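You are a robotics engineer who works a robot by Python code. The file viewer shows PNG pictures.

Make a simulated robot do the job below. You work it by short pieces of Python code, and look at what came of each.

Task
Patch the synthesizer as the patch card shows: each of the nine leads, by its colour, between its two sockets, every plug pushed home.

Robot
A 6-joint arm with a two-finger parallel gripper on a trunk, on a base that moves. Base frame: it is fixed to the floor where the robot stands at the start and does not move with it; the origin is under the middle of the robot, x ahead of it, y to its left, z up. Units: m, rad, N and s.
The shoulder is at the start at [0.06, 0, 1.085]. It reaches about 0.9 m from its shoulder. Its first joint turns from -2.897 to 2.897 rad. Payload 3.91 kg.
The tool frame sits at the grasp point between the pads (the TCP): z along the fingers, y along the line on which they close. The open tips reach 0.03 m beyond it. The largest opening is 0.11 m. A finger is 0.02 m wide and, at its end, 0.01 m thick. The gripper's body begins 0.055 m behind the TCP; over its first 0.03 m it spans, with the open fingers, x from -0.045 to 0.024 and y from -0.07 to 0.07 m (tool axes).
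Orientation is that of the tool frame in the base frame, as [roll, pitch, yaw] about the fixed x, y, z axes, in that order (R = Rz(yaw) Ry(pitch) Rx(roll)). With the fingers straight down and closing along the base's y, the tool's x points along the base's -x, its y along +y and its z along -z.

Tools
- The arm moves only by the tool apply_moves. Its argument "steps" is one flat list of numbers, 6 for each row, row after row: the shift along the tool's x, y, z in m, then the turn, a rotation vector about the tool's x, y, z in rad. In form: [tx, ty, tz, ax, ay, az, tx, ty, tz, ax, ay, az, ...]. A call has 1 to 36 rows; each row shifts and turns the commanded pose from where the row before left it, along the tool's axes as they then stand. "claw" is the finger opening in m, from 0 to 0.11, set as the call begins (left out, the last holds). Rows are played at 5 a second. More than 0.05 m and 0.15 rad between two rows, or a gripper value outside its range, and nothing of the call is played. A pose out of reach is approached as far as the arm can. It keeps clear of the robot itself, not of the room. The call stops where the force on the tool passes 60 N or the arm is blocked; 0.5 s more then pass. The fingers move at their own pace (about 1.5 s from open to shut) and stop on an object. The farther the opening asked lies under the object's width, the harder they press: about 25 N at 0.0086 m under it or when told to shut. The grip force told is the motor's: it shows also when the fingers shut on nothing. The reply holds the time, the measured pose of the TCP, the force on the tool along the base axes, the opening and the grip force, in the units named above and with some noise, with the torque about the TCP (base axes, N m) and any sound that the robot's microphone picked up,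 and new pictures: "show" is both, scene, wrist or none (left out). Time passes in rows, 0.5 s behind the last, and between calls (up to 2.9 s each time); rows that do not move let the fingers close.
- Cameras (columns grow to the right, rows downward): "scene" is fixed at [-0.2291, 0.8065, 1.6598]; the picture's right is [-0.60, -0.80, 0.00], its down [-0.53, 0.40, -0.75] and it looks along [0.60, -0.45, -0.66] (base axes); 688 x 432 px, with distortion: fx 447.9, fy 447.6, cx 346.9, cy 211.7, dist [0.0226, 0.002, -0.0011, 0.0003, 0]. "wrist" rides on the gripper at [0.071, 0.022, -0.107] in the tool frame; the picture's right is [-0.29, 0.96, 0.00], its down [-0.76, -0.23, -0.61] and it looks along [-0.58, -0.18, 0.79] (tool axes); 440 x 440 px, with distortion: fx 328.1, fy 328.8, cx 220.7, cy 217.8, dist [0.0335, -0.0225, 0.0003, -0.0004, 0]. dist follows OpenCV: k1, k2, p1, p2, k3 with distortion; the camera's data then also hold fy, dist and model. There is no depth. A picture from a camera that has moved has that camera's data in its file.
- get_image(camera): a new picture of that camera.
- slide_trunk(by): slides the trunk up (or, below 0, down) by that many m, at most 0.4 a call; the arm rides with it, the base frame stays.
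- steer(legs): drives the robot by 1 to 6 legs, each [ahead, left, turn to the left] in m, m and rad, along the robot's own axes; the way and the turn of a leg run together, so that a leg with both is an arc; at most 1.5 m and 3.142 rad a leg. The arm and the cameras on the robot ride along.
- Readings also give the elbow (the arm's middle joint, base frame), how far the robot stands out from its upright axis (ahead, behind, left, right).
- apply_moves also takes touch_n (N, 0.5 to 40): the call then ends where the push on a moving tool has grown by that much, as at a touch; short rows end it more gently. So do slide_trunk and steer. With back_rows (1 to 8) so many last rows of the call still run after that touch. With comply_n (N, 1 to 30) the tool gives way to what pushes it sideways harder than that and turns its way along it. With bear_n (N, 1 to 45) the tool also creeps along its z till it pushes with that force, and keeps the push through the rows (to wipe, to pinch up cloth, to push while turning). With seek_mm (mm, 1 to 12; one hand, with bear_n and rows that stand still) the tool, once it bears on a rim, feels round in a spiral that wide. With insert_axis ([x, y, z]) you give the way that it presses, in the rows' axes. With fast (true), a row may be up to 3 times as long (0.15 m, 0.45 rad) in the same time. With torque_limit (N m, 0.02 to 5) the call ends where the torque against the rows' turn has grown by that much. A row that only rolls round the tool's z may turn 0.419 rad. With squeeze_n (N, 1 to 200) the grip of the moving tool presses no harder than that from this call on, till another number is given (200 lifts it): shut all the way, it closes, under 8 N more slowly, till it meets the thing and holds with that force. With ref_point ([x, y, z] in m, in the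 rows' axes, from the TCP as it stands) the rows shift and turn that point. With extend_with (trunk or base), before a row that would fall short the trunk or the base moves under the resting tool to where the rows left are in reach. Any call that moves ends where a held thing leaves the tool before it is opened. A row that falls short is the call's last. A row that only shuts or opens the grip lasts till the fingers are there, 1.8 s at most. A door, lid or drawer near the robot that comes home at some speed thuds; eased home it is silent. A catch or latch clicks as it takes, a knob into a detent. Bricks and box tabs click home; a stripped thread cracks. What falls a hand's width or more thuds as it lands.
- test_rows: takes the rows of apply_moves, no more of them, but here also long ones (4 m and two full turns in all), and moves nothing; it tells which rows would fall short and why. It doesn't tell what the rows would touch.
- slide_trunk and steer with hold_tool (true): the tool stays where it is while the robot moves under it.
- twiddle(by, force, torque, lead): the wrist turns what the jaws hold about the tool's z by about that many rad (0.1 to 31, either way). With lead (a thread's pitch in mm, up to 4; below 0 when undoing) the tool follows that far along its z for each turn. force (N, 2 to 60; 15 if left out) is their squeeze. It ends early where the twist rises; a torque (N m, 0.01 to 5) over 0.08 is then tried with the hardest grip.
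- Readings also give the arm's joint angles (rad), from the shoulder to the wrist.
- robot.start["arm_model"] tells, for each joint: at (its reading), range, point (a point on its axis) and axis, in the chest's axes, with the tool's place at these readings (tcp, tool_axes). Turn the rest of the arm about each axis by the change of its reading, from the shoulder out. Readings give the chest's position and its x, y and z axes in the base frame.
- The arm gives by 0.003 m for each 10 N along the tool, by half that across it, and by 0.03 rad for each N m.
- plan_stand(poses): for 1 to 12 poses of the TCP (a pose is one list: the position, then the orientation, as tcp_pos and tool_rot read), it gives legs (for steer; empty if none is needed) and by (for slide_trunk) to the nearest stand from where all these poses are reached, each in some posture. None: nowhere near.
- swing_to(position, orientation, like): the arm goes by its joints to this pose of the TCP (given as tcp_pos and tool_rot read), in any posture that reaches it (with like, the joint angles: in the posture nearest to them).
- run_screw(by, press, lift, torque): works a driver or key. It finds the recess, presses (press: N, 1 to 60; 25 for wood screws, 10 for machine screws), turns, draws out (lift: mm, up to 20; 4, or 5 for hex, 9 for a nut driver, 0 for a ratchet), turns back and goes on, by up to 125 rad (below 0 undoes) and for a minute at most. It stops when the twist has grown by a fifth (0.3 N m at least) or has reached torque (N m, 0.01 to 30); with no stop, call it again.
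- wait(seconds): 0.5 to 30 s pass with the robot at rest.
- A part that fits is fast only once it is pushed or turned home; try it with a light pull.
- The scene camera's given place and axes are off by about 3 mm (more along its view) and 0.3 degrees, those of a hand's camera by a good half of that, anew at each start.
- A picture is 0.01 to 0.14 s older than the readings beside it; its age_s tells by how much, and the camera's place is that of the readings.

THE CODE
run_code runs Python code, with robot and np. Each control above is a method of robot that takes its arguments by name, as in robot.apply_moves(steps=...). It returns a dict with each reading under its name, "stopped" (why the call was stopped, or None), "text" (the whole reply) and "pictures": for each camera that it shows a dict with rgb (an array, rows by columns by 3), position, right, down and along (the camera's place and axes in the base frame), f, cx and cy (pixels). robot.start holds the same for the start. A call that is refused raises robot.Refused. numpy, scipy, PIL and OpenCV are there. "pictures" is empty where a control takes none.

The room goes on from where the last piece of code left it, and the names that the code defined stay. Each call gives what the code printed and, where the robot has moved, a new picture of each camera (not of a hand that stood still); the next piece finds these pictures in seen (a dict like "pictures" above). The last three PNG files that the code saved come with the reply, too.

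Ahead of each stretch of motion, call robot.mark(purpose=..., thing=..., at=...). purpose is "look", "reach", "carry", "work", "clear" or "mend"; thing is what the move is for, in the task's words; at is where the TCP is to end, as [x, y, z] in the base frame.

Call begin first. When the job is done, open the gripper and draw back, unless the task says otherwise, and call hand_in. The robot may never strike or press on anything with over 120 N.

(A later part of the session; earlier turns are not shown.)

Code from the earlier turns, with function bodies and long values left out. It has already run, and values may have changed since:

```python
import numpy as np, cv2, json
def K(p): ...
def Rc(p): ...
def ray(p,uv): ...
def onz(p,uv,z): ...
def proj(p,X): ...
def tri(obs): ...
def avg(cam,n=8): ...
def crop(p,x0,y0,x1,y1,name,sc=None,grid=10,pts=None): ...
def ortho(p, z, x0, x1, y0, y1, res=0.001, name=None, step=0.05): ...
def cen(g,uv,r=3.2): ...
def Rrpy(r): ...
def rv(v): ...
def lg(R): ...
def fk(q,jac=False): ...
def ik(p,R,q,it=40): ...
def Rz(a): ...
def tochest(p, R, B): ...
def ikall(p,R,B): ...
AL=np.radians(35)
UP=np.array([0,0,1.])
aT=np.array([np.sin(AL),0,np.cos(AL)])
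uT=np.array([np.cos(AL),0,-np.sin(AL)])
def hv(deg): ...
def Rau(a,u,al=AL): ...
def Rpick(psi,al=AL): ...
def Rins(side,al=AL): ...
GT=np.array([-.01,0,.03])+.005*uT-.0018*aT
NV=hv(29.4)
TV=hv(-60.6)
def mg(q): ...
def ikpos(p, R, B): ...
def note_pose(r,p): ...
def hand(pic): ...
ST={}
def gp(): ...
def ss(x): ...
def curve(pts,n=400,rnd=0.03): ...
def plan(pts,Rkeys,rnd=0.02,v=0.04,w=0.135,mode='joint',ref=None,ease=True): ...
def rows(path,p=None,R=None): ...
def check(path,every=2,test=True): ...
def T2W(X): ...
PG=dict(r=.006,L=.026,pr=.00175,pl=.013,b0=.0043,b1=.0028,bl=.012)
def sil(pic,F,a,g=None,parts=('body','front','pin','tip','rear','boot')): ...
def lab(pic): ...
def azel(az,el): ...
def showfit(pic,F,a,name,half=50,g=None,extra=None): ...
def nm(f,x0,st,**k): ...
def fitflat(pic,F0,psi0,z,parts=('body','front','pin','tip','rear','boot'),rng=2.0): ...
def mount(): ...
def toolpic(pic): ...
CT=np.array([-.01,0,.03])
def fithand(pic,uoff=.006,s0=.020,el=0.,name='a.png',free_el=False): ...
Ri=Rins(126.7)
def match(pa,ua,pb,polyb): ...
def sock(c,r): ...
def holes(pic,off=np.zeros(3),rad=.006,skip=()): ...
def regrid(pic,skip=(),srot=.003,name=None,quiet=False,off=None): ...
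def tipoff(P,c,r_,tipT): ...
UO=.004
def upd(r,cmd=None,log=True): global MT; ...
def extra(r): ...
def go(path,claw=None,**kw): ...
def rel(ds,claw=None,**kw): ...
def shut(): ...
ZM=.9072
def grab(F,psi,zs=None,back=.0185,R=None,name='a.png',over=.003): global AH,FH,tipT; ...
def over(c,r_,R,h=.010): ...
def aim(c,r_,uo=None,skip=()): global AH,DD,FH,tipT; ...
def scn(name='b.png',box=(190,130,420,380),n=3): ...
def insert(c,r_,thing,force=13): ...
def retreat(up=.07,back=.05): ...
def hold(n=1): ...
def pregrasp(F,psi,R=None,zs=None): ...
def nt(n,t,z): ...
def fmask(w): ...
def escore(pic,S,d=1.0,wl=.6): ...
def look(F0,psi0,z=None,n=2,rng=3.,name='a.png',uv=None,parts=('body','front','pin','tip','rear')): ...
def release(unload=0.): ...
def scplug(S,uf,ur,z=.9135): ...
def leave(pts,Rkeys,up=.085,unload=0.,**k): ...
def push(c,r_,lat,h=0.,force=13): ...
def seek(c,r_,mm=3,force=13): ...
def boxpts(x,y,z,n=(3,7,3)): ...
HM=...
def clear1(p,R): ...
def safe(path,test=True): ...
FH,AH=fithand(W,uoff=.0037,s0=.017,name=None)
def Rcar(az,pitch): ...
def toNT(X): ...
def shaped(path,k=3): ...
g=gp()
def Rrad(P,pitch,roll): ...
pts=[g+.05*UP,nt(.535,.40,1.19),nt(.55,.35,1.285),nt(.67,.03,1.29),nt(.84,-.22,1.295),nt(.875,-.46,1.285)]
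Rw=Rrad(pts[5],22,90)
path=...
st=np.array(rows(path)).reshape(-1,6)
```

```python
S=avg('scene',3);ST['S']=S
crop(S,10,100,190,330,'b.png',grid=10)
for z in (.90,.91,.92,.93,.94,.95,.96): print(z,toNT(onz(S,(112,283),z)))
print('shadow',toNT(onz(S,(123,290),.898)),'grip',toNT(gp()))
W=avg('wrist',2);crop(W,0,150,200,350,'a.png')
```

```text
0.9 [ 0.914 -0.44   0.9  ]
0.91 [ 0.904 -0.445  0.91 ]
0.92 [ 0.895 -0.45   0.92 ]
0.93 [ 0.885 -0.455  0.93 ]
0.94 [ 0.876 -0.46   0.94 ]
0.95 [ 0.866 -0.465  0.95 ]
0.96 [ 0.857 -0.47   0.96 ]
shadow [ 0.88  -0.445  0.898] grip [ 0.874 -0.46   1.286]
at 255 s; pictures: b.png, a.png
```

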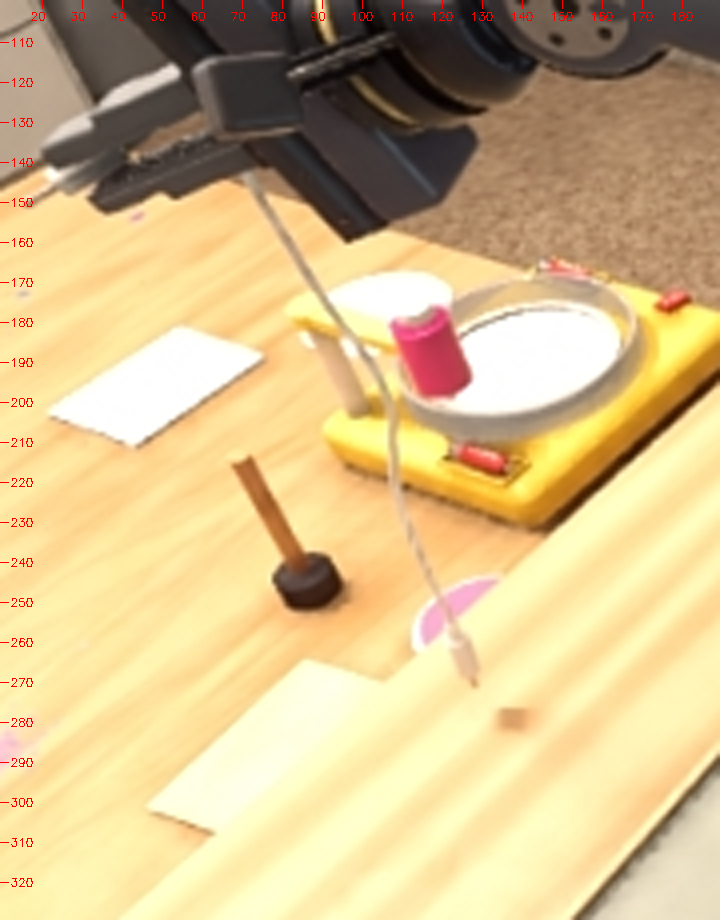

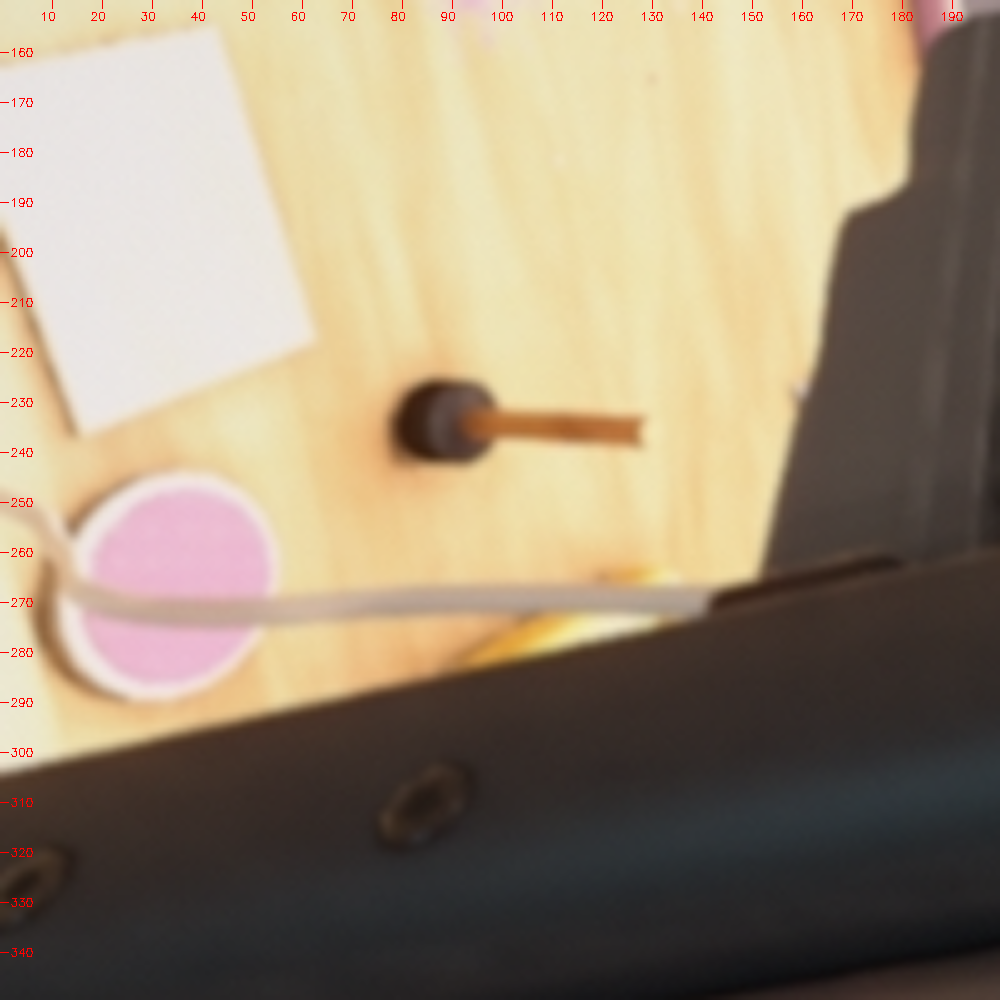

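```python
for z in (.91,.92,.93,.94): print(z,toNT(onz(S,(128,271),z)))
print('shadow',toNT(onz(S,(138,279),.898)))
print([ (np.round(j['range'],2)) for j in robot.start['arm_model']['joints']] if 'joints' in robot.start['arm_model'] else robot.start['arm_model'])
for cr in [(4,1),(2,2),(1,2),(0,1),(0,0)]:
    G=over(*cr,Ri);print(cr,toNT(G),ikpos(G-Ri@GT,Ri,ST['B']).round(2))
def woodcheck(n,t,h,zs=.898):
    R=Rpick(h);G=nt(n,t,zs+.006);p=G-R@GT;c,q=clear1(p,R);X=HM@R.T+p;nn=X@NV
    rim=np.sqrt(np.maximum(0,np.abs(nn-.747)-.005)**2+np.maximum(0,X[:,2]-.915)**2).min()
    return 'rim %d syn %d plugs %d'%(rim*1e3,c[1]*1e3,c[2]*1e3),None if q is None else q.round(2)
for n,t in [(.79,-.40),(.79,-.45),(.81,-.42),(.83,-.40)]:
    for h in (25,35,45,65,70,75,85): print(n,t,h,*woodcheck(n,t,h))
print(len(HM))
```

```text
0.91 [ 0.898 -0.406  0.91 ]
0.92 [ 0.889 -0.411  0.92 ]
0.93 [ 0.879 -0.417  0.93 ]
0.94 [ 0.87  -0.422  0.94 ]
shadow [ 0.872 -0.408  0.898]
{'at': [-0.03107, 0.08255, 0.0, 1.39923, 0.0, 1.65981, 0.03107], 'range': [[-2.86234, 2.86234], [-1.46608, 2.05949], [0.0, 0.0], [0.03491, 2.6529], [-2.86234, 2.86234], [-2.00713, 2.00713], [-3.00197, 3.00197]], 'point': [[0.0598, -0.0004, -0.1655], [0.0597, -0.0005, 0.0002], [0.0687, -0.0003, 0.109], [0.0597, -0.0007, 0.3654], [0.1695, 0.0027, 0.3451], [0.3969, 0.0098, 0.3655], [0.3969, 0.0098, 0.2955]], 'axis': [[0.0002, 0.0005, -1.0], [-0.031, 0.9995, 0.0005], [0.0, 0.0, 0.0], [-0.031, 0.9995, 0.0005], [0.9955, 0.0309, 0.0892], [-0.031, 0.9995, 0.0004], [0.0003, 0.0004, -1.0]], 'slides': [False, False, False, False, False, False, False], 'tcp': [0.397, 0.0099, 0.1605], 'tool_axes': [[-1.0, 0.0, -0.0003], [0.0, 1.0, 0.0004], [0.0003, 0.0004, -1.0]]}
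(4, 1) [ 0.589 -0.258  0.995] [-1.07  0.76  1.31 -0.56  1.39  2.2 ]
(2, 2) [ 0.541 -0.328  0.995] [-1.24  0.77  1.29 -0.5   1.47  2.32]
(1, 2) [ 0.537 -0.366  0.995] [-1.3   0.83  1.2  -0.47  1.53  2.35]
(0, 1) [ 0.569 -0.409  0.995] [-1.31  0.96  0.94 -0.47  1.64  2.3 ]
(0, 0) [ 0.607 -0.413  0.995] [-1.27  1.05  0.76 -0.49  1.7   2.23]
0.79 -0.4 25 rim 30 syn 0 plugs 96 [-1.07  1.09  1.17 -1.52  0.51 -1.22]
0.79 -0.4 35 rim 29 syn 0 plugs 70 [-1.02  1.06  1.24 -1.8   0.34 -1.09]
0.79 -0.4 45 rim 22 syn 0 plugs 49 [-0.96  1.05  1.28 -2.32  0.2  -0.71]
0.79 -0.4 65 rim 11 syn 4 plugs 38 [-0.84  1.05  1.26  2.    0.27  0.96]
0.79 -0.4 70 rim 5 syn 5 plugs 31 [-0.81  1.06  1.24  1.79  0.34  1.09]
0.79 -0.4 75 rim 3 syn 5 plugs 27 [-0.78  1.08  1.21  1.64  0.42  1.17]
0.79 -0.4 85 rim 3 syn 5 plugs 31 [-0.74  1.12  1.12  1.42  0.6   1.26]
0.79 -0.45 25 rim 30 syn 0 plugs 140 [-1.15  1.15  1.03 -1.37  0.57 -1.35]
0.79 -0.45 35 rim 29 syn 0 plugs 109 [-1.1   1.11  1.12 -1.56  0.39 -1.29]
0.79 -0.45 45 rim 22 syn 0 plugs 82 [-1.04  1.09  1.18 -1.88  0.22 -1.11]
0.79 -0.45 65 rim 11 syn 5 plugs 55 [-0.93  1.09  1.18  1.99  0.19  1.02]
0.79 -0.45 70 rim 5 syn 5 plugs 60 [-0.9   1.1   1.16  1.76  0.27  1.19]
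0.79 -0.45 75 rim 3 syn 5 plugs 54 [-0.87  1.11  1.14  1.61  0.36  1.27]
0.79 -0.45 85 rim 3 syn 8 plugs 46 [-0.82  1.14  1.05  1.4   0.54  1.35]
0.81 -0.42 25 rim 18 syn 12 plugs 119 [-1.08  1.15  1.04 -1.39  0.52 -1.37]
0.81 -0.42 35 rim 18 syn 9 plugs 91 [-1.03  1.12  1.12 -1.59  0.34 -1.3 ]
0.81 -0.42 45 rim 11 syn 11 plugs 66 [-0.98  1.1   1.16 -1.97  0.17 -1.06]
0.81 -0.42 65 rim 3 syn 17 plugs 52 [-0.86  1.1   1.15  1.79  0.23  1.19]
0.81 -0.42 70 rim 3 syn 17 plugs 46 [-0.84  1.11  1.12  1.63  0.32  1.28]
0.81 -0.42 75 rim 3 syn 18 plugs 42 [-0.81  1.13  1.09  1.51  0.41  1.33]
0.81 -0.42 85 rim 3 syn 20 plugs 46 [-0.76  1.17  1.    1.34  0.59  1.38]
0.83 -0.4 25 rim 3 syn 17 plugs 107 [-1.04  1.17  1.   -1.37  0.49 -1.42]
0.83 -0.4 35 rim 3 syn 16 plugs 83 [-0.99  1.13  1.08 -1.55  0.3  -1.37]
0.83 -0.4 45 rim 3 syn 16 plugs 69 [-0.93  1.12  1.12 -1.94  0.13 -1.12]
0.83 -0.4 65 rim 3 syn 26 plugs 46 [-0.82  1.13  1.09  1.61  0.26  1.34]
0.83 -0.4 70 rim 3 syn 27 plugs 41 [-0.79  1.14  1.06  1.5   0.35  1.39]
0.83 -0.4 75 rim 3 syn 28 plugs 43 [-0.77  1.16  1.02  1.41  0.44  1.42]
0.83 -0.4 85 rim 10 syn 33 plugs 56 [-0.72  1.2   0.92  1.27  0.63  1.44]
225
at 255 s; pictures: none, as the robot has not moved
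```

```python
print(AL,aT,uT,CT,GT,UO,PG)
C0=nt(.875,-.52,.905);dr=NV*-.85+TV*.53
pts=[nt(.872,-.555,1.275),C0+.105*dr+[0,0,.325],C0+.205*dr+[0,0,.262],C0+.275*dr+[0,0,.175],nt(.600,-.345,1.003),over(4,1,Ri)]
path=plan(pts,[(0,1,Rrad(pts[0],17,90)),(1,4.6,Ri)],rnd=.03,v=.026)
safe(path)
for i,(p,R) in list(enumerate(path))[::2]:
    G=p+R@GT;print(i,toNT(G),ikpos(p,R,ST['B']).round(2),'dist',np.linalg.norm(G-C0).round(3),(clear1(p,R)[0]*1e3).round(0))
```

```text
0.6108652381980153 [0.57357644 0.         0.81915204] [ 0.81915204  0.         -0.57357644] [-0.01  0.    0.03] [-0.00693668  0.          0.02565764] 0.004 {'r': 0.006, 'L': 0.0262, 'pr': 0.00175, 'pl': 0.0138, 'b0': 0.004, 'b1': 0.0027, 'bl': 0.01}
rows 26 clear table,synth,plugs,card mm [115.  74.  61. 402.] at [25 25 25 25] | min elbow 0.45 min j6 0.47 max j6 1.67 max|j5| 0.56 max|j7| 2.21 step 0.11
every row is in reach
0 [ 0.874 -0.473  1.285] [-0.97  0.89  0.5  -0.03  0.56  1.6 ] dist 0.383 [332. 313. 314. 489.]
2 [ 0.871 -0.524  1.277] [-1.02  0.95  0.45  0.    0.49  1.57] dist 0.372 [319. 303. 298. 525.]
4 [ 0.839 -0.52   1.258] [-1.04  0.86  0.6  -0.    0.54  1.58] dist 0.355 [310. 283. 315. 528.]
6 [ 0.807 -0.487  1.241] [-1.03  0.77  0.69 -0.03  0.71  1.6 ] dist 0.344 [312. 275. 316. 514.]
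8 [ 0.775 -0.459  1.221] [-1.03  0.73  0.72 -0.09  0.92  1.66] dist 0.337 [313. 272. 293. 504.]
10 [ 0.743 -0.438  1.198] [-1.06  0.73  0.71 -0.17  1.14  1.73] dist 0.332 [308. 267. 273. 502.]
12 [ 0.712 -0.418  1.173] [-1.09  0.75  0.7  -0.26  1.34  1.81] dist 0.33 [298. 257. 256. 504.]
14 [ 0.685 -0.401  1.143] [-1.12  0.79  0.71 -0.34  1.49  1.89] dist 0.327 [277. 236. 236. 505.]
16 [ 0.661 -0.386  1.108] [-1.15  0.84  0.74 -0.42  1.6   1.98] dist 0.324 [246. 205. 210. 501.]
18 [ 0.637 -0.371  1.071] [-1.18  0.89  0.81 -0.48  1.66  2.07] dist 0.326 [204. 166. 179. 496.]
20 [ 0.615 -0.353  1.031] [-1.19  0.91  0.92 -0.51  1.65  2.17] dist 0.334 [150. 119. 142. 485.]
22 [ 0.598 -0.316  1.003] [-1.16  0.85  1.13 -0.52  1.51  2.21] dist 0.358 [122.  83. 100. 453.]
24 [ 0.59  -0.267  0.996] [-1.09  0.78  1.29 -0.55  1.4   2.2 ] dist 0.392 [116.  75.  66. 410.]
at 258 s; pictures: scene, wrist
```

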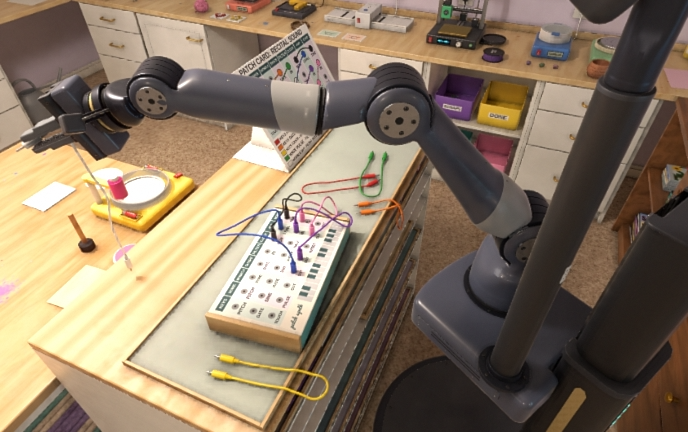

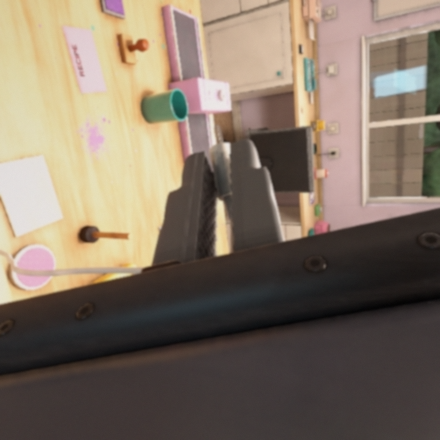

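```python
pts=[nt(.878,-.562,1.272),nt(.862,-.555,1.245),C0+.105*dr+[0,0,.318],C0+.205*dr+[0,0,.260],C0+.275*dr+[0,0,.175],nt(.600,-.345,1.003)]
path=plan(pts,[(0,1,Rrad(pts[0],17,90)),(2,5.7,Ri)],rnd=.015,v=.021)
safe(path)
print([tuple(toNT(p+R@GT)) for p,R in path[:10]])
robot.mark(purpose='carry',thing='white lead',at=[float(x) for x in path[-1][0]])
go(path)
S=scn(box=(60,170,340,400),n=2)
```

```text
rows 29 clear table,synth,plugs,card mm [123.  91. 116. 477.] at [28 28 28 28] | min elbow 0.33 min j6 0.38 max j6 1.64 max|j5| 0.51 max|j7| 2.22 step 0.13
every row is in reach
[(np.float64(0.875), np.float64(-0.47), np.float64(1.285)), (np.float64(0.875), np.float64(-0.491), np.float64(1.282)), (np.float64(0.876), np.float64(-0.511), np.float64(1.279)), (np.float64(0.877), np.float64(-0.532), np.float64(1.276)), (np.float64(0.876), np.float64(-0.552), np.float64(1.27)), (np.float64(0.866), np.float64(-0.555), np.float64(1.255)), (np.float64(0.853), np.float64(-0.544), np.float64(1.244)), (np.float64(0.84), np.float64(-0.529), np.float64(1.239)), (np.float64(0.827), np.float64(-0.514), np.float64(1.235)), (np.float64(0.814), np.float64(-0.498), np.float64(1.231))]
t 267.9 rows 29 stopped  err mm [ 0.1 -1.2  0.7] rot [ 0.004 -0.002  0.005] F [-0.5, -0.1, -0.1] w 0.0101 24.9 q [-1.192  0.89   1.044 -0.511  1.553  2.22 ] []
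at 268 s; pictures: scene, wrist, b.png
```

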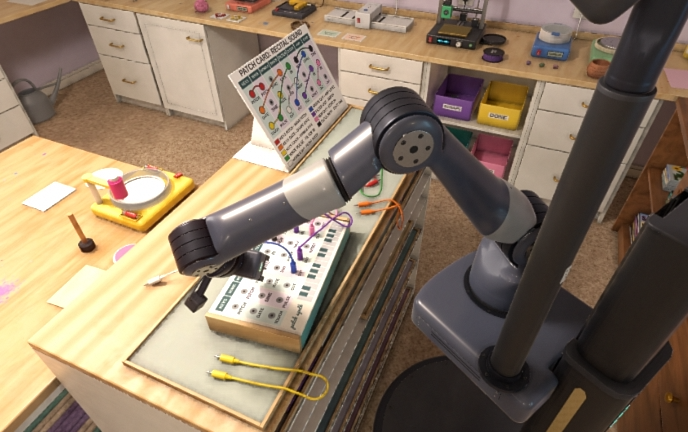

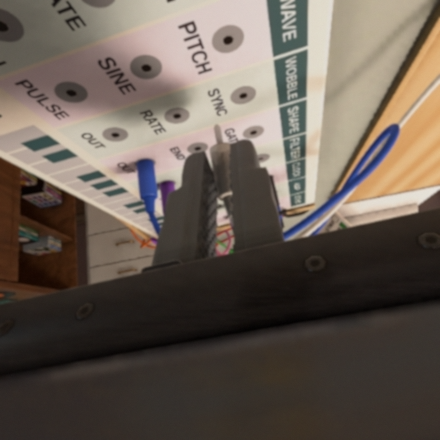

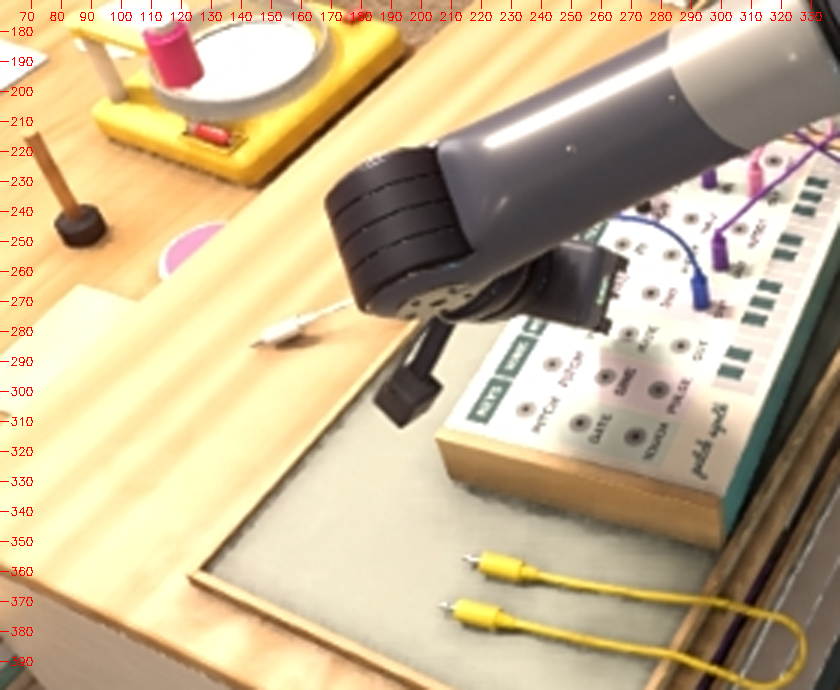

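```python
S=avg('scene',4);crop(S,130,255,190,300,'b.png',grid=5)
F2,p2=scplug(S,(148,283),(159,278),z=.905);print(toNT(F2),toNT(gp()))
```

```text
scene plug [0.531 0.769 0.905] 89 0.024
[ 0.84  -0.409  0.905] [ 0.6   -0.345  1.003]
at 272 s; pictures: b.png
```

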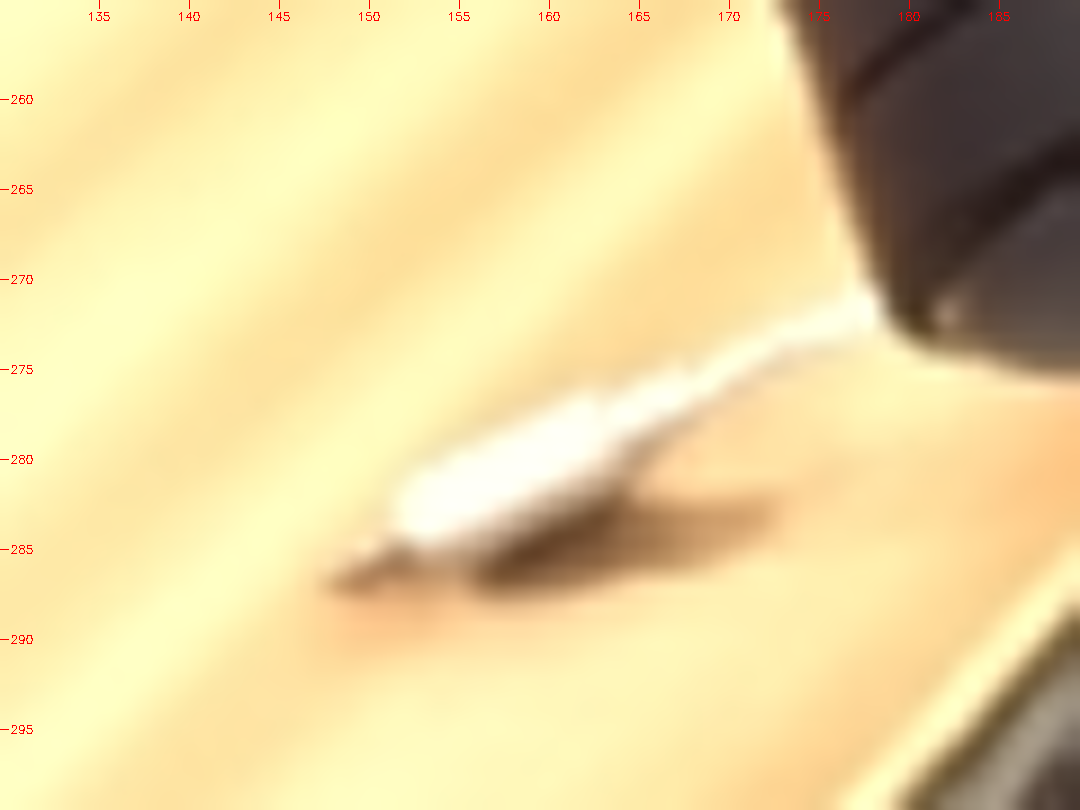

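```python
W=avg('wrist',3);crop(W,240,40,440,260,'a.png')
S=avg('scene',3);crop(S,130,190,330,320,'b.png',grid=10)
for uv in [(439,82),(400,122),(360,180),(325,222)]:
    print(uv,[tuple(map(float,toNT(onz(W,uv,z)))) for z in (.93,.96,.99,1.02)])
F2,p2=scplug(S,(152,283.5),(163,278.5),z=.907);print(toNT(F2))
```

```text
(439, 82) [(0.761, -0.276, 0.93), (0.726, -0.321, 0.96), (0.692, -0.367, 0.99), (0.658, -0.412, 1.02)]
(400, 122) [(0.752, -0.23, 0.93), (0.719, -0.286, 0.96), (0.687, -0.341, 0.99), (0.654, -0.397, 1.02)]
(360, 180) [(0.753, -0.111, 0.93), (0.72, -0.193, 0.96), (0.688, -0.274, 0.99), (0.655, -0.355, 1.02)]
(325, 222) [(0.743, 0.052, 0.93), (0.712, -0.064, 0.96), (0.682, -0.181, 0.99), (0.651, -0.298, 1.02)]
scene plug [0.523 0.763 0.907] 89 0.024
[ 0.83  -0.408  0.907]
at 276 s; pictures: a.png, b.png
```

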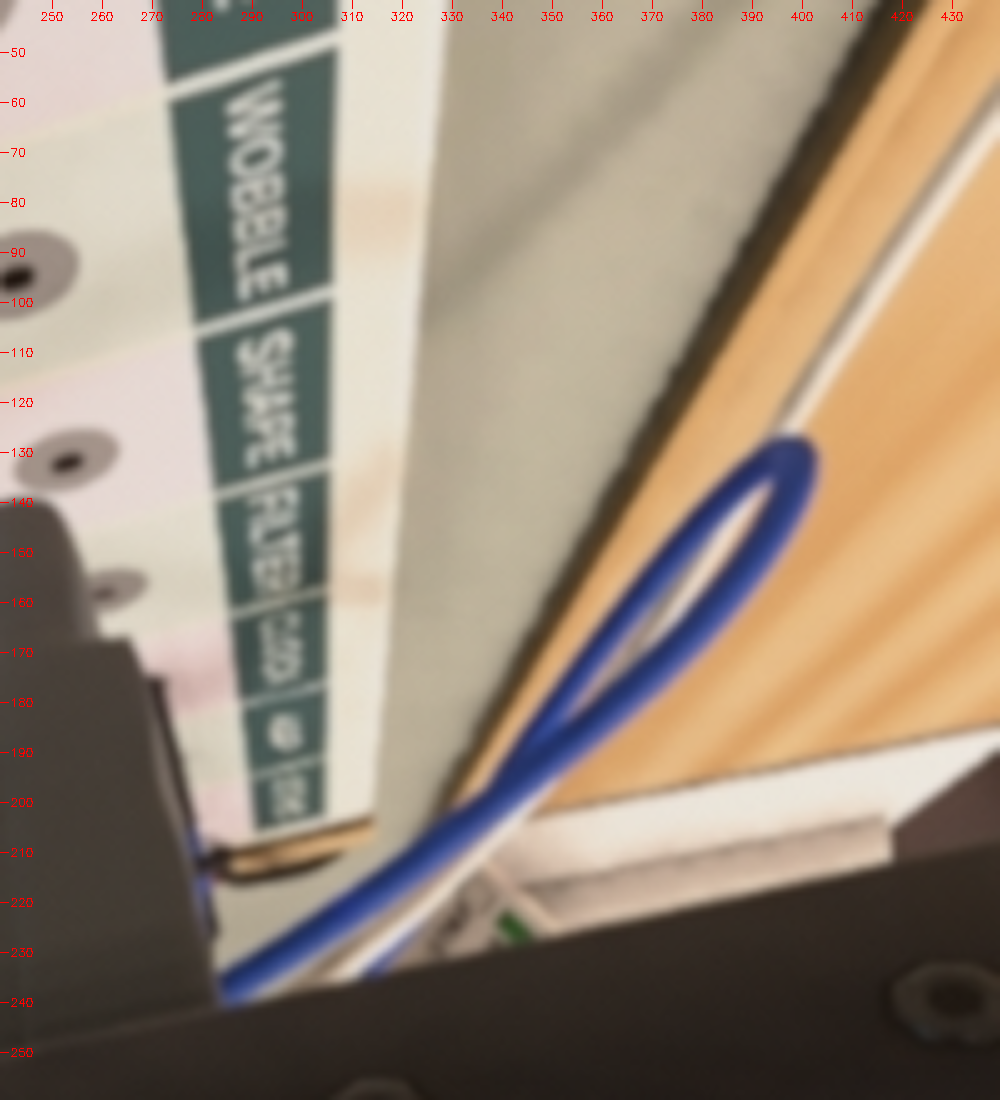

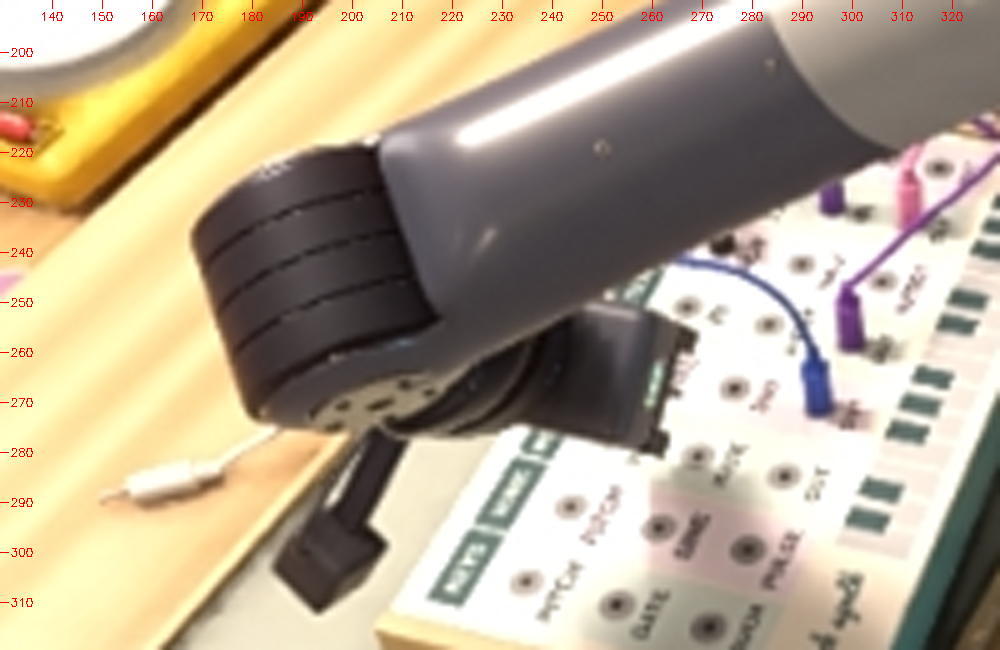

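```python
path=plan([over(4,1,Ri)],[],v=.016)
robot.mark(purpose='carry',thing='white lead',at=[float(x) for x in path[-1][0]])
go(path);aim(4,1)
S=scn(box=(100,190,340,360),n=1)
```

```text
t 278.0 rows 7 stopped  err mm [ 0.2 -0.2  1.4] rot [ 0.005 -0.002  0.004] F [-0.8, 0.3, -0.7] w 0.0101 24.9 q [-1.075  0.756  1.314 -0.559  1.381  2.197] []
grid {(3, 0): 0.08, (3, 1): 0.14, (4, 0): 0.11, (4, 1): 0.05, (5, 2): 0.16} shift mm [-0.96  0.12  0.24] rot [-0.0023 -0.0004 -0.0003]
in hand: s,y,yaw [17.34  1.38 -0.88] score 2.96 tip px [215.9 124.4]
tip - socket (right,front,up) mm [-0.09  0.12 11.27] axis [-0.002  0.012]
at 279 s; pictures: scene, wrist, a.png, b.png
```

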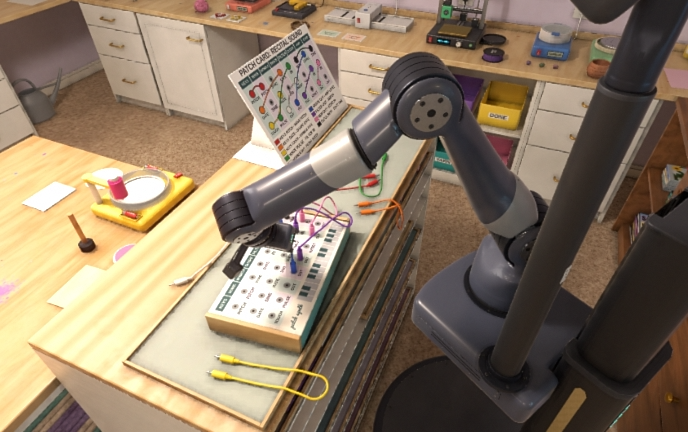

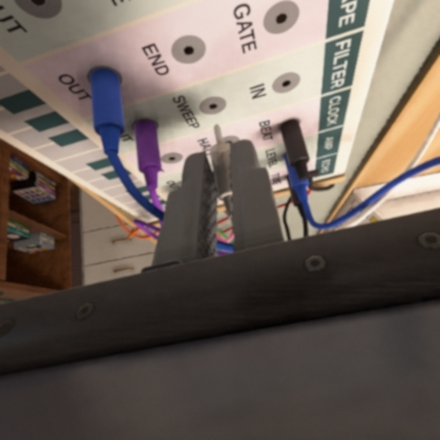

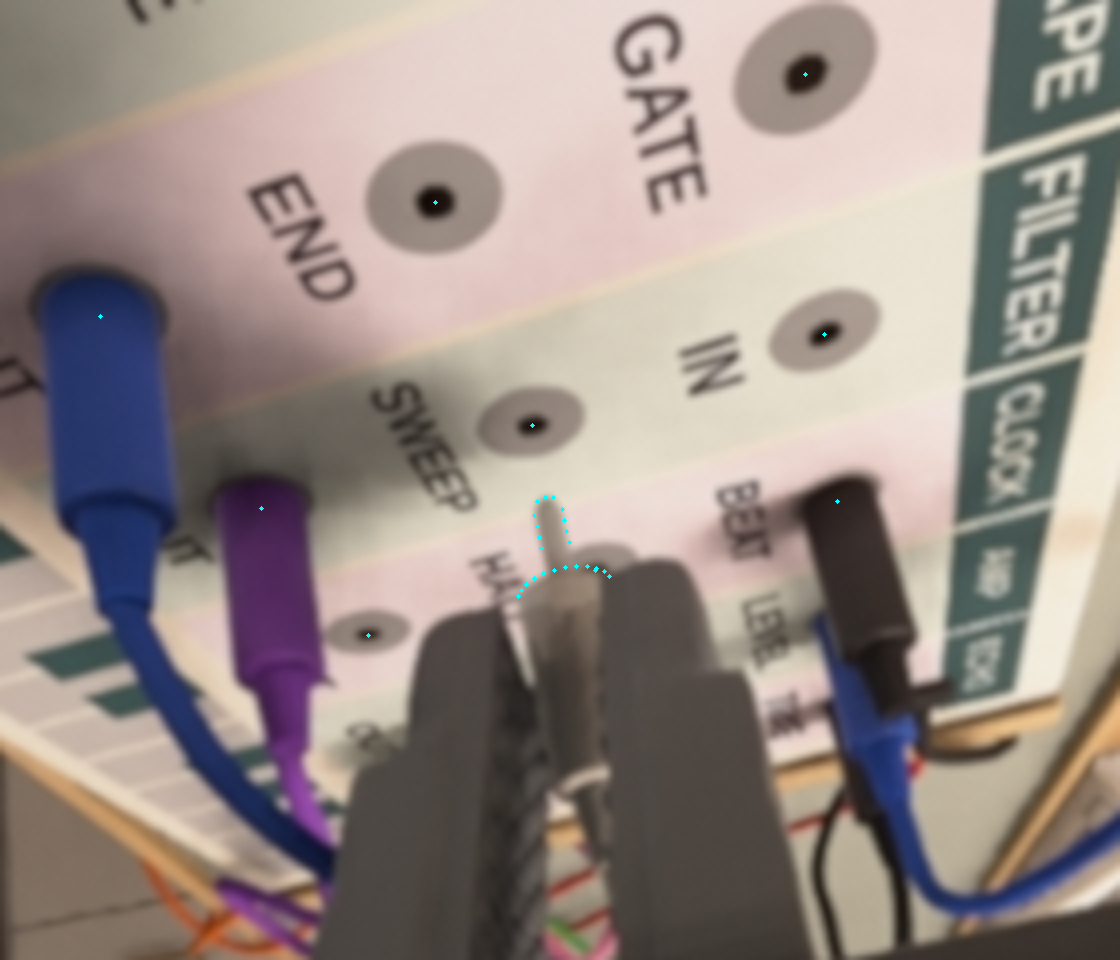

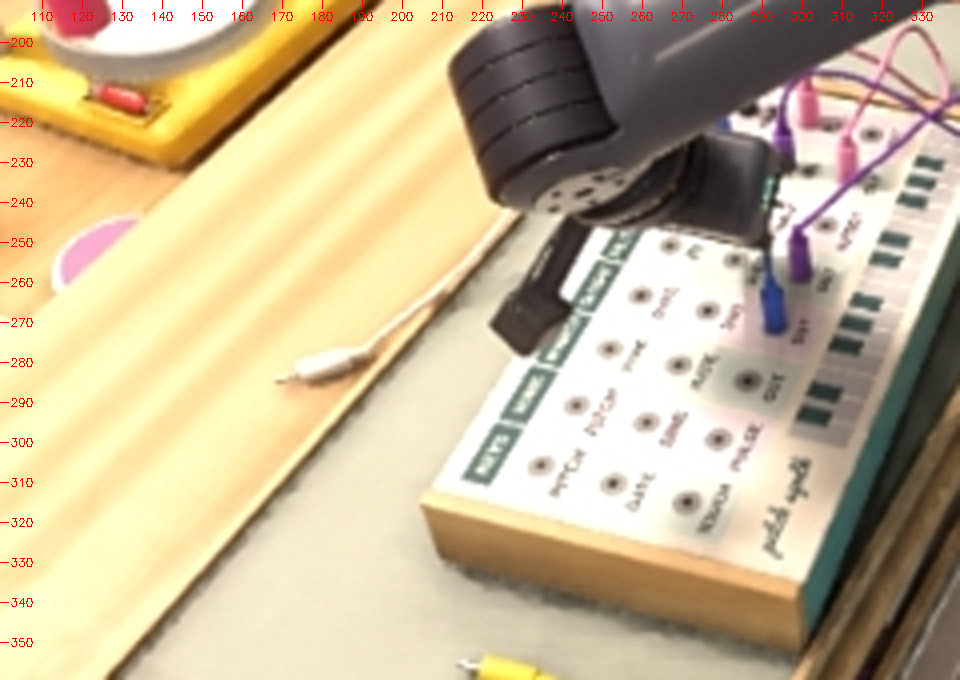

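```python
r=insert(4,1,'white lead, plug into FILTER SWEEP')
S=scn(box=(150,250,230,310),n=2)
```

```text
t 282.7 rows 16 stopped stopped in row 16: the force on the tool changed by as much  err mm [-0.3  0.3  6.3] rot [-0.003 -0.008  0.002] F [-1.3, 1.3, 1.4] w 0.0101 25.4 q [-1.079  0.799  1.33  -0.572  1.335  2.234] ['heard: snap']
grid {(2, 1): 0.17, (2, 2): 0.08, (3, 0): 0.19, (3, 1): 0.13, (4, 0): 0.07} shift mm [-0.   -0.01 -0.13] rot [-0.0012 -0.0005 -0.0002]
tip - socket (right,front,up) mm [ -0.21  -0.1  -13.98] axis [0.006 0.009]
SNAP (4, 1)
at 283 s; pictures: scene, wrist, a.png, b.png
```

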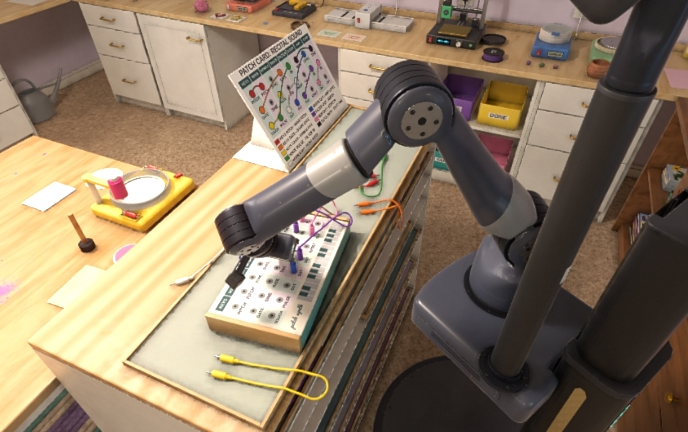

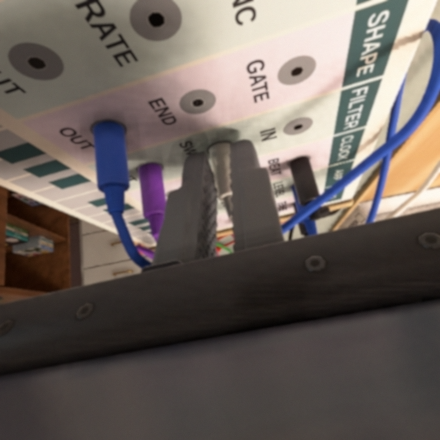

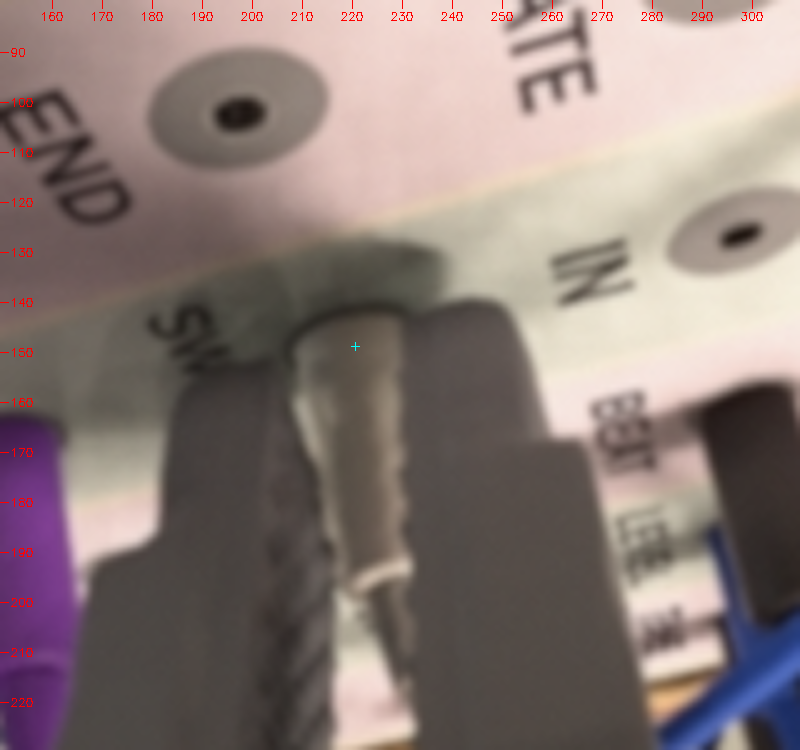

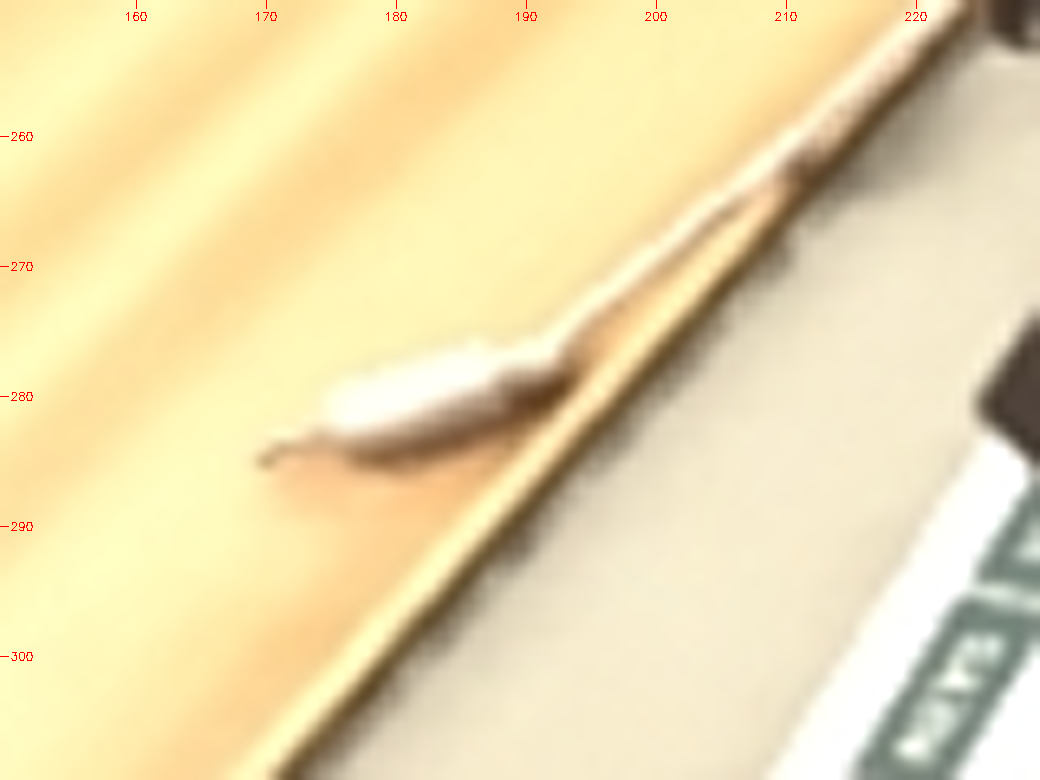

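```python
F2,p2=scplug(S,(175,281.7),(187,278.2),z=.905);print(toNT(F2),toNT(F2-.0185*hv(p2)))
for uv in [(190,286),(200,274.5),(175,304)]: print('rim top',toNT(onz(S,uv,.915)+[.003,-.003,0]),toNT(onz(S,uv,.91)+[.003,-.003,0]))
print(HM.min(0),HM.max(0));print(np.unique(HM[:,2].round(3)))
for z in np.unique(HM[:,2].round(3)):
    m=np.abs(HM[:,2]-z)<1e-3;print(z,HM[m,:2].min(0),HM[m,:2].max(0))
G=F2-.0185*hv(p2);n,t,_=toNT(G)
for al in (35,40,45,50):
  for h in (70,80,90):
    R=Rpick(h,np.radians(al));a=np.radians(al);gt=CT+.005*np.array([np.cos(a),0,-np.sin(a)])+np.array([np.sin(a),0,np.cos(a)])*(-.0018)
    p=nt(n,t,.904)-R@gt;c,q=clear1(p,R);X=HM@R.T+p;nn=X@NV
    rim=np.sqrt(np.maximum(0,np.abs(nn-.747)-.005)**2+np.maximum(0,X[:,2]-.915)**2).min()
    print(al,h,'rim %d'%(rim*1e3),(c*1e3).round(0),q.round(2))
```

```text
scene plug [0.5   0.721 0.905] 76 0.025
[ 0.789 -0.383  0.905] [ 0.777 -0.369  0.905]
rim top [ 0.744 -0.385  0.915] [ 0.748 -0.382  0.91 ]
rim top [ 0.745 -0.351  0.915] [ 0.749 -0.348  0.91 ]
rim top [ 0.742 -0.435  0.915] [ 0.746 -0.432  0.91 ]
[-0.046 -0.072 -0.25 ] [ 0.098  0.072 -0.055]
[-0.25  -0.224 -0.198 -0.172 -0.146 -0.135 -0.12  -0.112 -0.1   -0.098
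 -0.09  -0.078 -0.077 -0.055]
-0.25 [-0.045 -0.045] [0.045 0.045]
-0.224 [-0.045 -0.045] [0.045 0.045]
-0.198 [-0.045 -0.045] [0.045 0.045]
-0.172 [-0.045 -0.045] [0.045 0.045]
-0.146 [-0.045 -0.045] [0.045 0.045]
-0.135 [0.06  0.003] [0.098 0.045]
-0.12 [-0.045 -0.072] [0.045 0.072]
-0.112 [0.06  0.003] [0.098 0.045]
-0.1 [-0.046 -0.022] [-0.024  0.022]
-0.098 [-0.024 -0.072] [0.024 0.072]
-0.09 [0.06  0.003] [0.098 0.045]
-0.078 [-0.046 -0.022] [-0.024  0.022]
-0.077 [-0.046 -0.072] [0.024 0.072]
-0.055 [-0.046 -0.072] [0.024 0.072]
35 70 rim 18 [  3.   0.  15. 301.] [-0.76  1.03  1.33  1.86  0.39  0.98]
35 80 rim 5 [  3.   0.  16. 278.] [-0.71  1.06  1.25  1.57  0.55  1.13]
35 90 rim 3 [  3.   0.  27. 246.] [-0.67  1.1   1.15  1.37  0.72  1.2 ]
40 70 rim 19 [ 11.   0.  29. 306.] [-0.77  1.01  1.28  1.5   0.34  1.35]
40 80 rim 11 [ 11.   1.  31. 288.] [-0.72  1.05  1.21  1.33  0.51  1.38]
40 90 rim 11 [ 11.   1.  39. 258.] [-0.69  1.09  1.11  1.2   0.69  1.37]
45 70 rim 23 [ 19.   9.  45. 311.] [-0.78  1.01  1.23  1.08  0.35  1.77]
45 80 rim 18 [ 19.   9.  45. 299.] [-0.74  1.04  1.16  1.06  0.52  1.64]
45 90 rim 18 [ 19.   9.  52. 271.] [-0.71  1.08  1.07  1.01  0.69  1.56]
50 70 rim 28 [ 26.  17.  61. 317.] [-0.8   1.02  1.16  0.74  0.41  2.11]
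50 80 rim 25 [ 26.  16.  62. 309.] [-0.76  1.04  1.1   0.82  0.56  1.89]
50 90 rim 26 [ 26.  16.  68. 285.] [-0.73  1.08  1.02  0.83  0.71  1.74]
at 283 s; pictures: none, as the robot has not moved
```

```python
def setalpha(d):
    global AL,aT,uT,GT,Ri,BACK
    AL=np.radians(d);aT=np.array([np.sin(AL),0,np.cos(AL)]);uT=np.array([np.cos(AL),0,-np.sin(AL)]);GT=CT+.005*uT-.0018*aT
    BACK=.019+.02*(np.sin(AL)-np.sin(np.radians(35)));Ri=Rau(-UP,hv(126.7),AL)
def Rpick(psi,al=None): return Rau(hv(psi),UP,AL if al is None else al)
def Rins(side,al=None): return Rau(-UP,hv(side),AL if al is None else al)
def pregrasp(F,psi,R=None,zs=None):
    R=Rpick(psi) if R is None else R;G=F-BACK*hv(psi);G[2]=(ZM if zs is None else zs)+.005
    return G-.012*R[:,2]+.013*UP,R
def retreat(up=.07,back=.05):
    g=gp();z=ST['R'][:,2];return [g-(back-.015)*z,g-back*z+up*UP]
def leave2(pts,Rkeys,unload=0.,**k):
    rl=release(unload);p_=ST['p'].copy();ST['p']=rl[0][0]
    path=rl+plan(pts,Rkeys,**dict(dict(rnd=.02),**k));ST['p']=p_;return path
Ri35=Ri.copy();setalpha(45);ZW=.899
pre,Rp=pregrasp(F2,p2,zs=ZW);print(toNT(pre),BACK)
g=gp();z=ST['R'][:,2]
pts=[g-.035*z,g-.08*z,nt(.68,-.42,1.075),nt(.785,-.475,1.0),nt(.785,-.44,.952),pre]
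path=leave2(pts,[(1.6,4,Rp)],rnd=.025,v=.035)
safe(path)
for i,(p,R) in list(enumerate(path))[::2]:
    G=p+R@GT;print(i,toNT(G),ikpos(p,R,ST['B']).round(2),(clear1(p,R)[0]*1e3).round(0))
```

```text
[ 0.768 -0.361  0.925] 0.021670606896710028
rows 22 clear table,synth,plugs,card mm [ 40.  15.  41. 301.] at [21 21  0 21] | min elbow 0.9 min j6 0.45 max j6 1.5 max|j5| 1.05 max|j7| 2.34 step 0.17
every row is in reach
0 [ 0.589 -0.258  0.972] [-1.08  0.8   1.33 -0.57  1.34  2.23] [ 91.  50.  41. 398.]
2 [ 0.586 -0.287  1.013] [-1.13  0.77  1.24 -0.54  1.46  2.2 ] [132.  91.  91. 434.]
4 [ 0.603 -0.326  1.044] [-1.12  0.76  1.09 -0.4   1.5   2.16] [186. 145. 139. 457.]
6 [ 0.63  -0.36   1.056] [-1.07  0.78  0.97 -0.23  1.46  2.16] [207. 166. 157. 460.]
8 [ 0.655 -0.39   1.065] [-1.02  0.79  0.9  -0.06  1.37  2.2 ] [222. 181. 173. 460.]
10 [ 0.68  -0.415  1.068] [-0.98  0.79  0.9   0.09  1.22  2.26] [219. 178. 184. 455.]
12 [ 0.707 -0.434  1.055] [-0.95  0.8   0.95  0.24  1.01  2.31] [195. 154. 181. 438.]
14 [ 0.738 -0.45   1.034] [-0.93  0.85  1.    0.39  0.77  2.33] [161. 121. 180. 422.]
16 [ 0.773 -0.465  1.004] [-0.92  0.93  1.01  0.56  0.55  2.33] [121.  90. 168. 412.]
18 [ 0.783 -0.433  0.954] [-0.86  0.99  1.07  0.78  0.46  2.09] [ 69.  51. 118. 372.]
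20 [ 0.771 -0.372  0.929] [-0.77  0.97  1.22  1.02  0.46  1.76] [ 44.  20.  59. 312.]
at 283 s; pictures: scene, wrist
```

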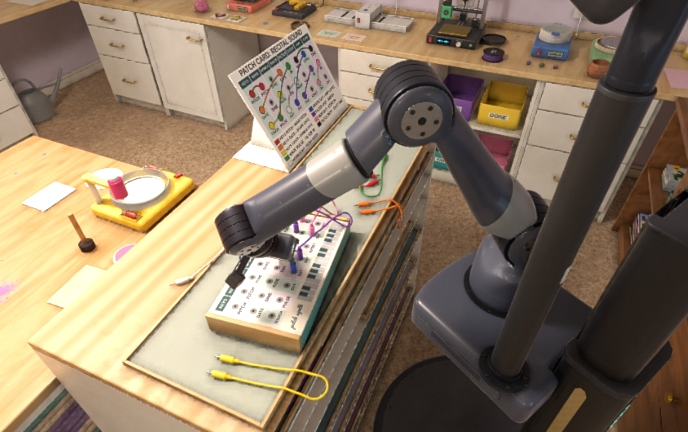

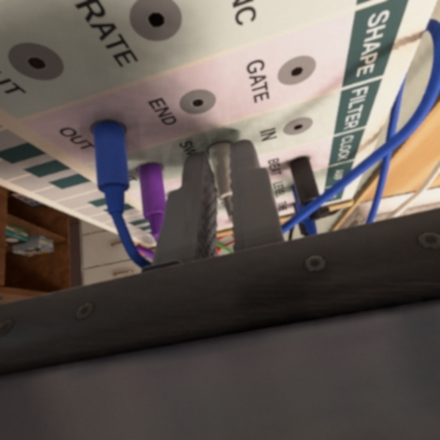

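```python
pts[-1]=pre+.006*UP+.006*hv(p2)
path=leave2(pts,[(1.6,4,Rp)],rnd=.025,v=.035)
robot.mark(purpose='reach',thing='white lead, second plug',at=[float(x) for x in path[-1][0]])
go(path,claw=.022)
F,psi=look(F2,p2,z=ZW+.006,rng=6.)
S=scn(box=(130,190,370,350),n=1)
```

```text
t 287.8 rows 22 stopped  err mm [-0.6  0.6  1.7] rot [0.001 0.    0.001] F [0.1, -0.8, 0.5] w 0.0226 0.1 q [-0.754  0.962  1.216  1.012  0.468  1.758] []
plug [0.4979 0.7243 0.905 ] 79.0 score 3.16 shift [ 0.6 -1.2 -0. ]
at 288 s; pictures: scene, wrist, a.png, b.png
```

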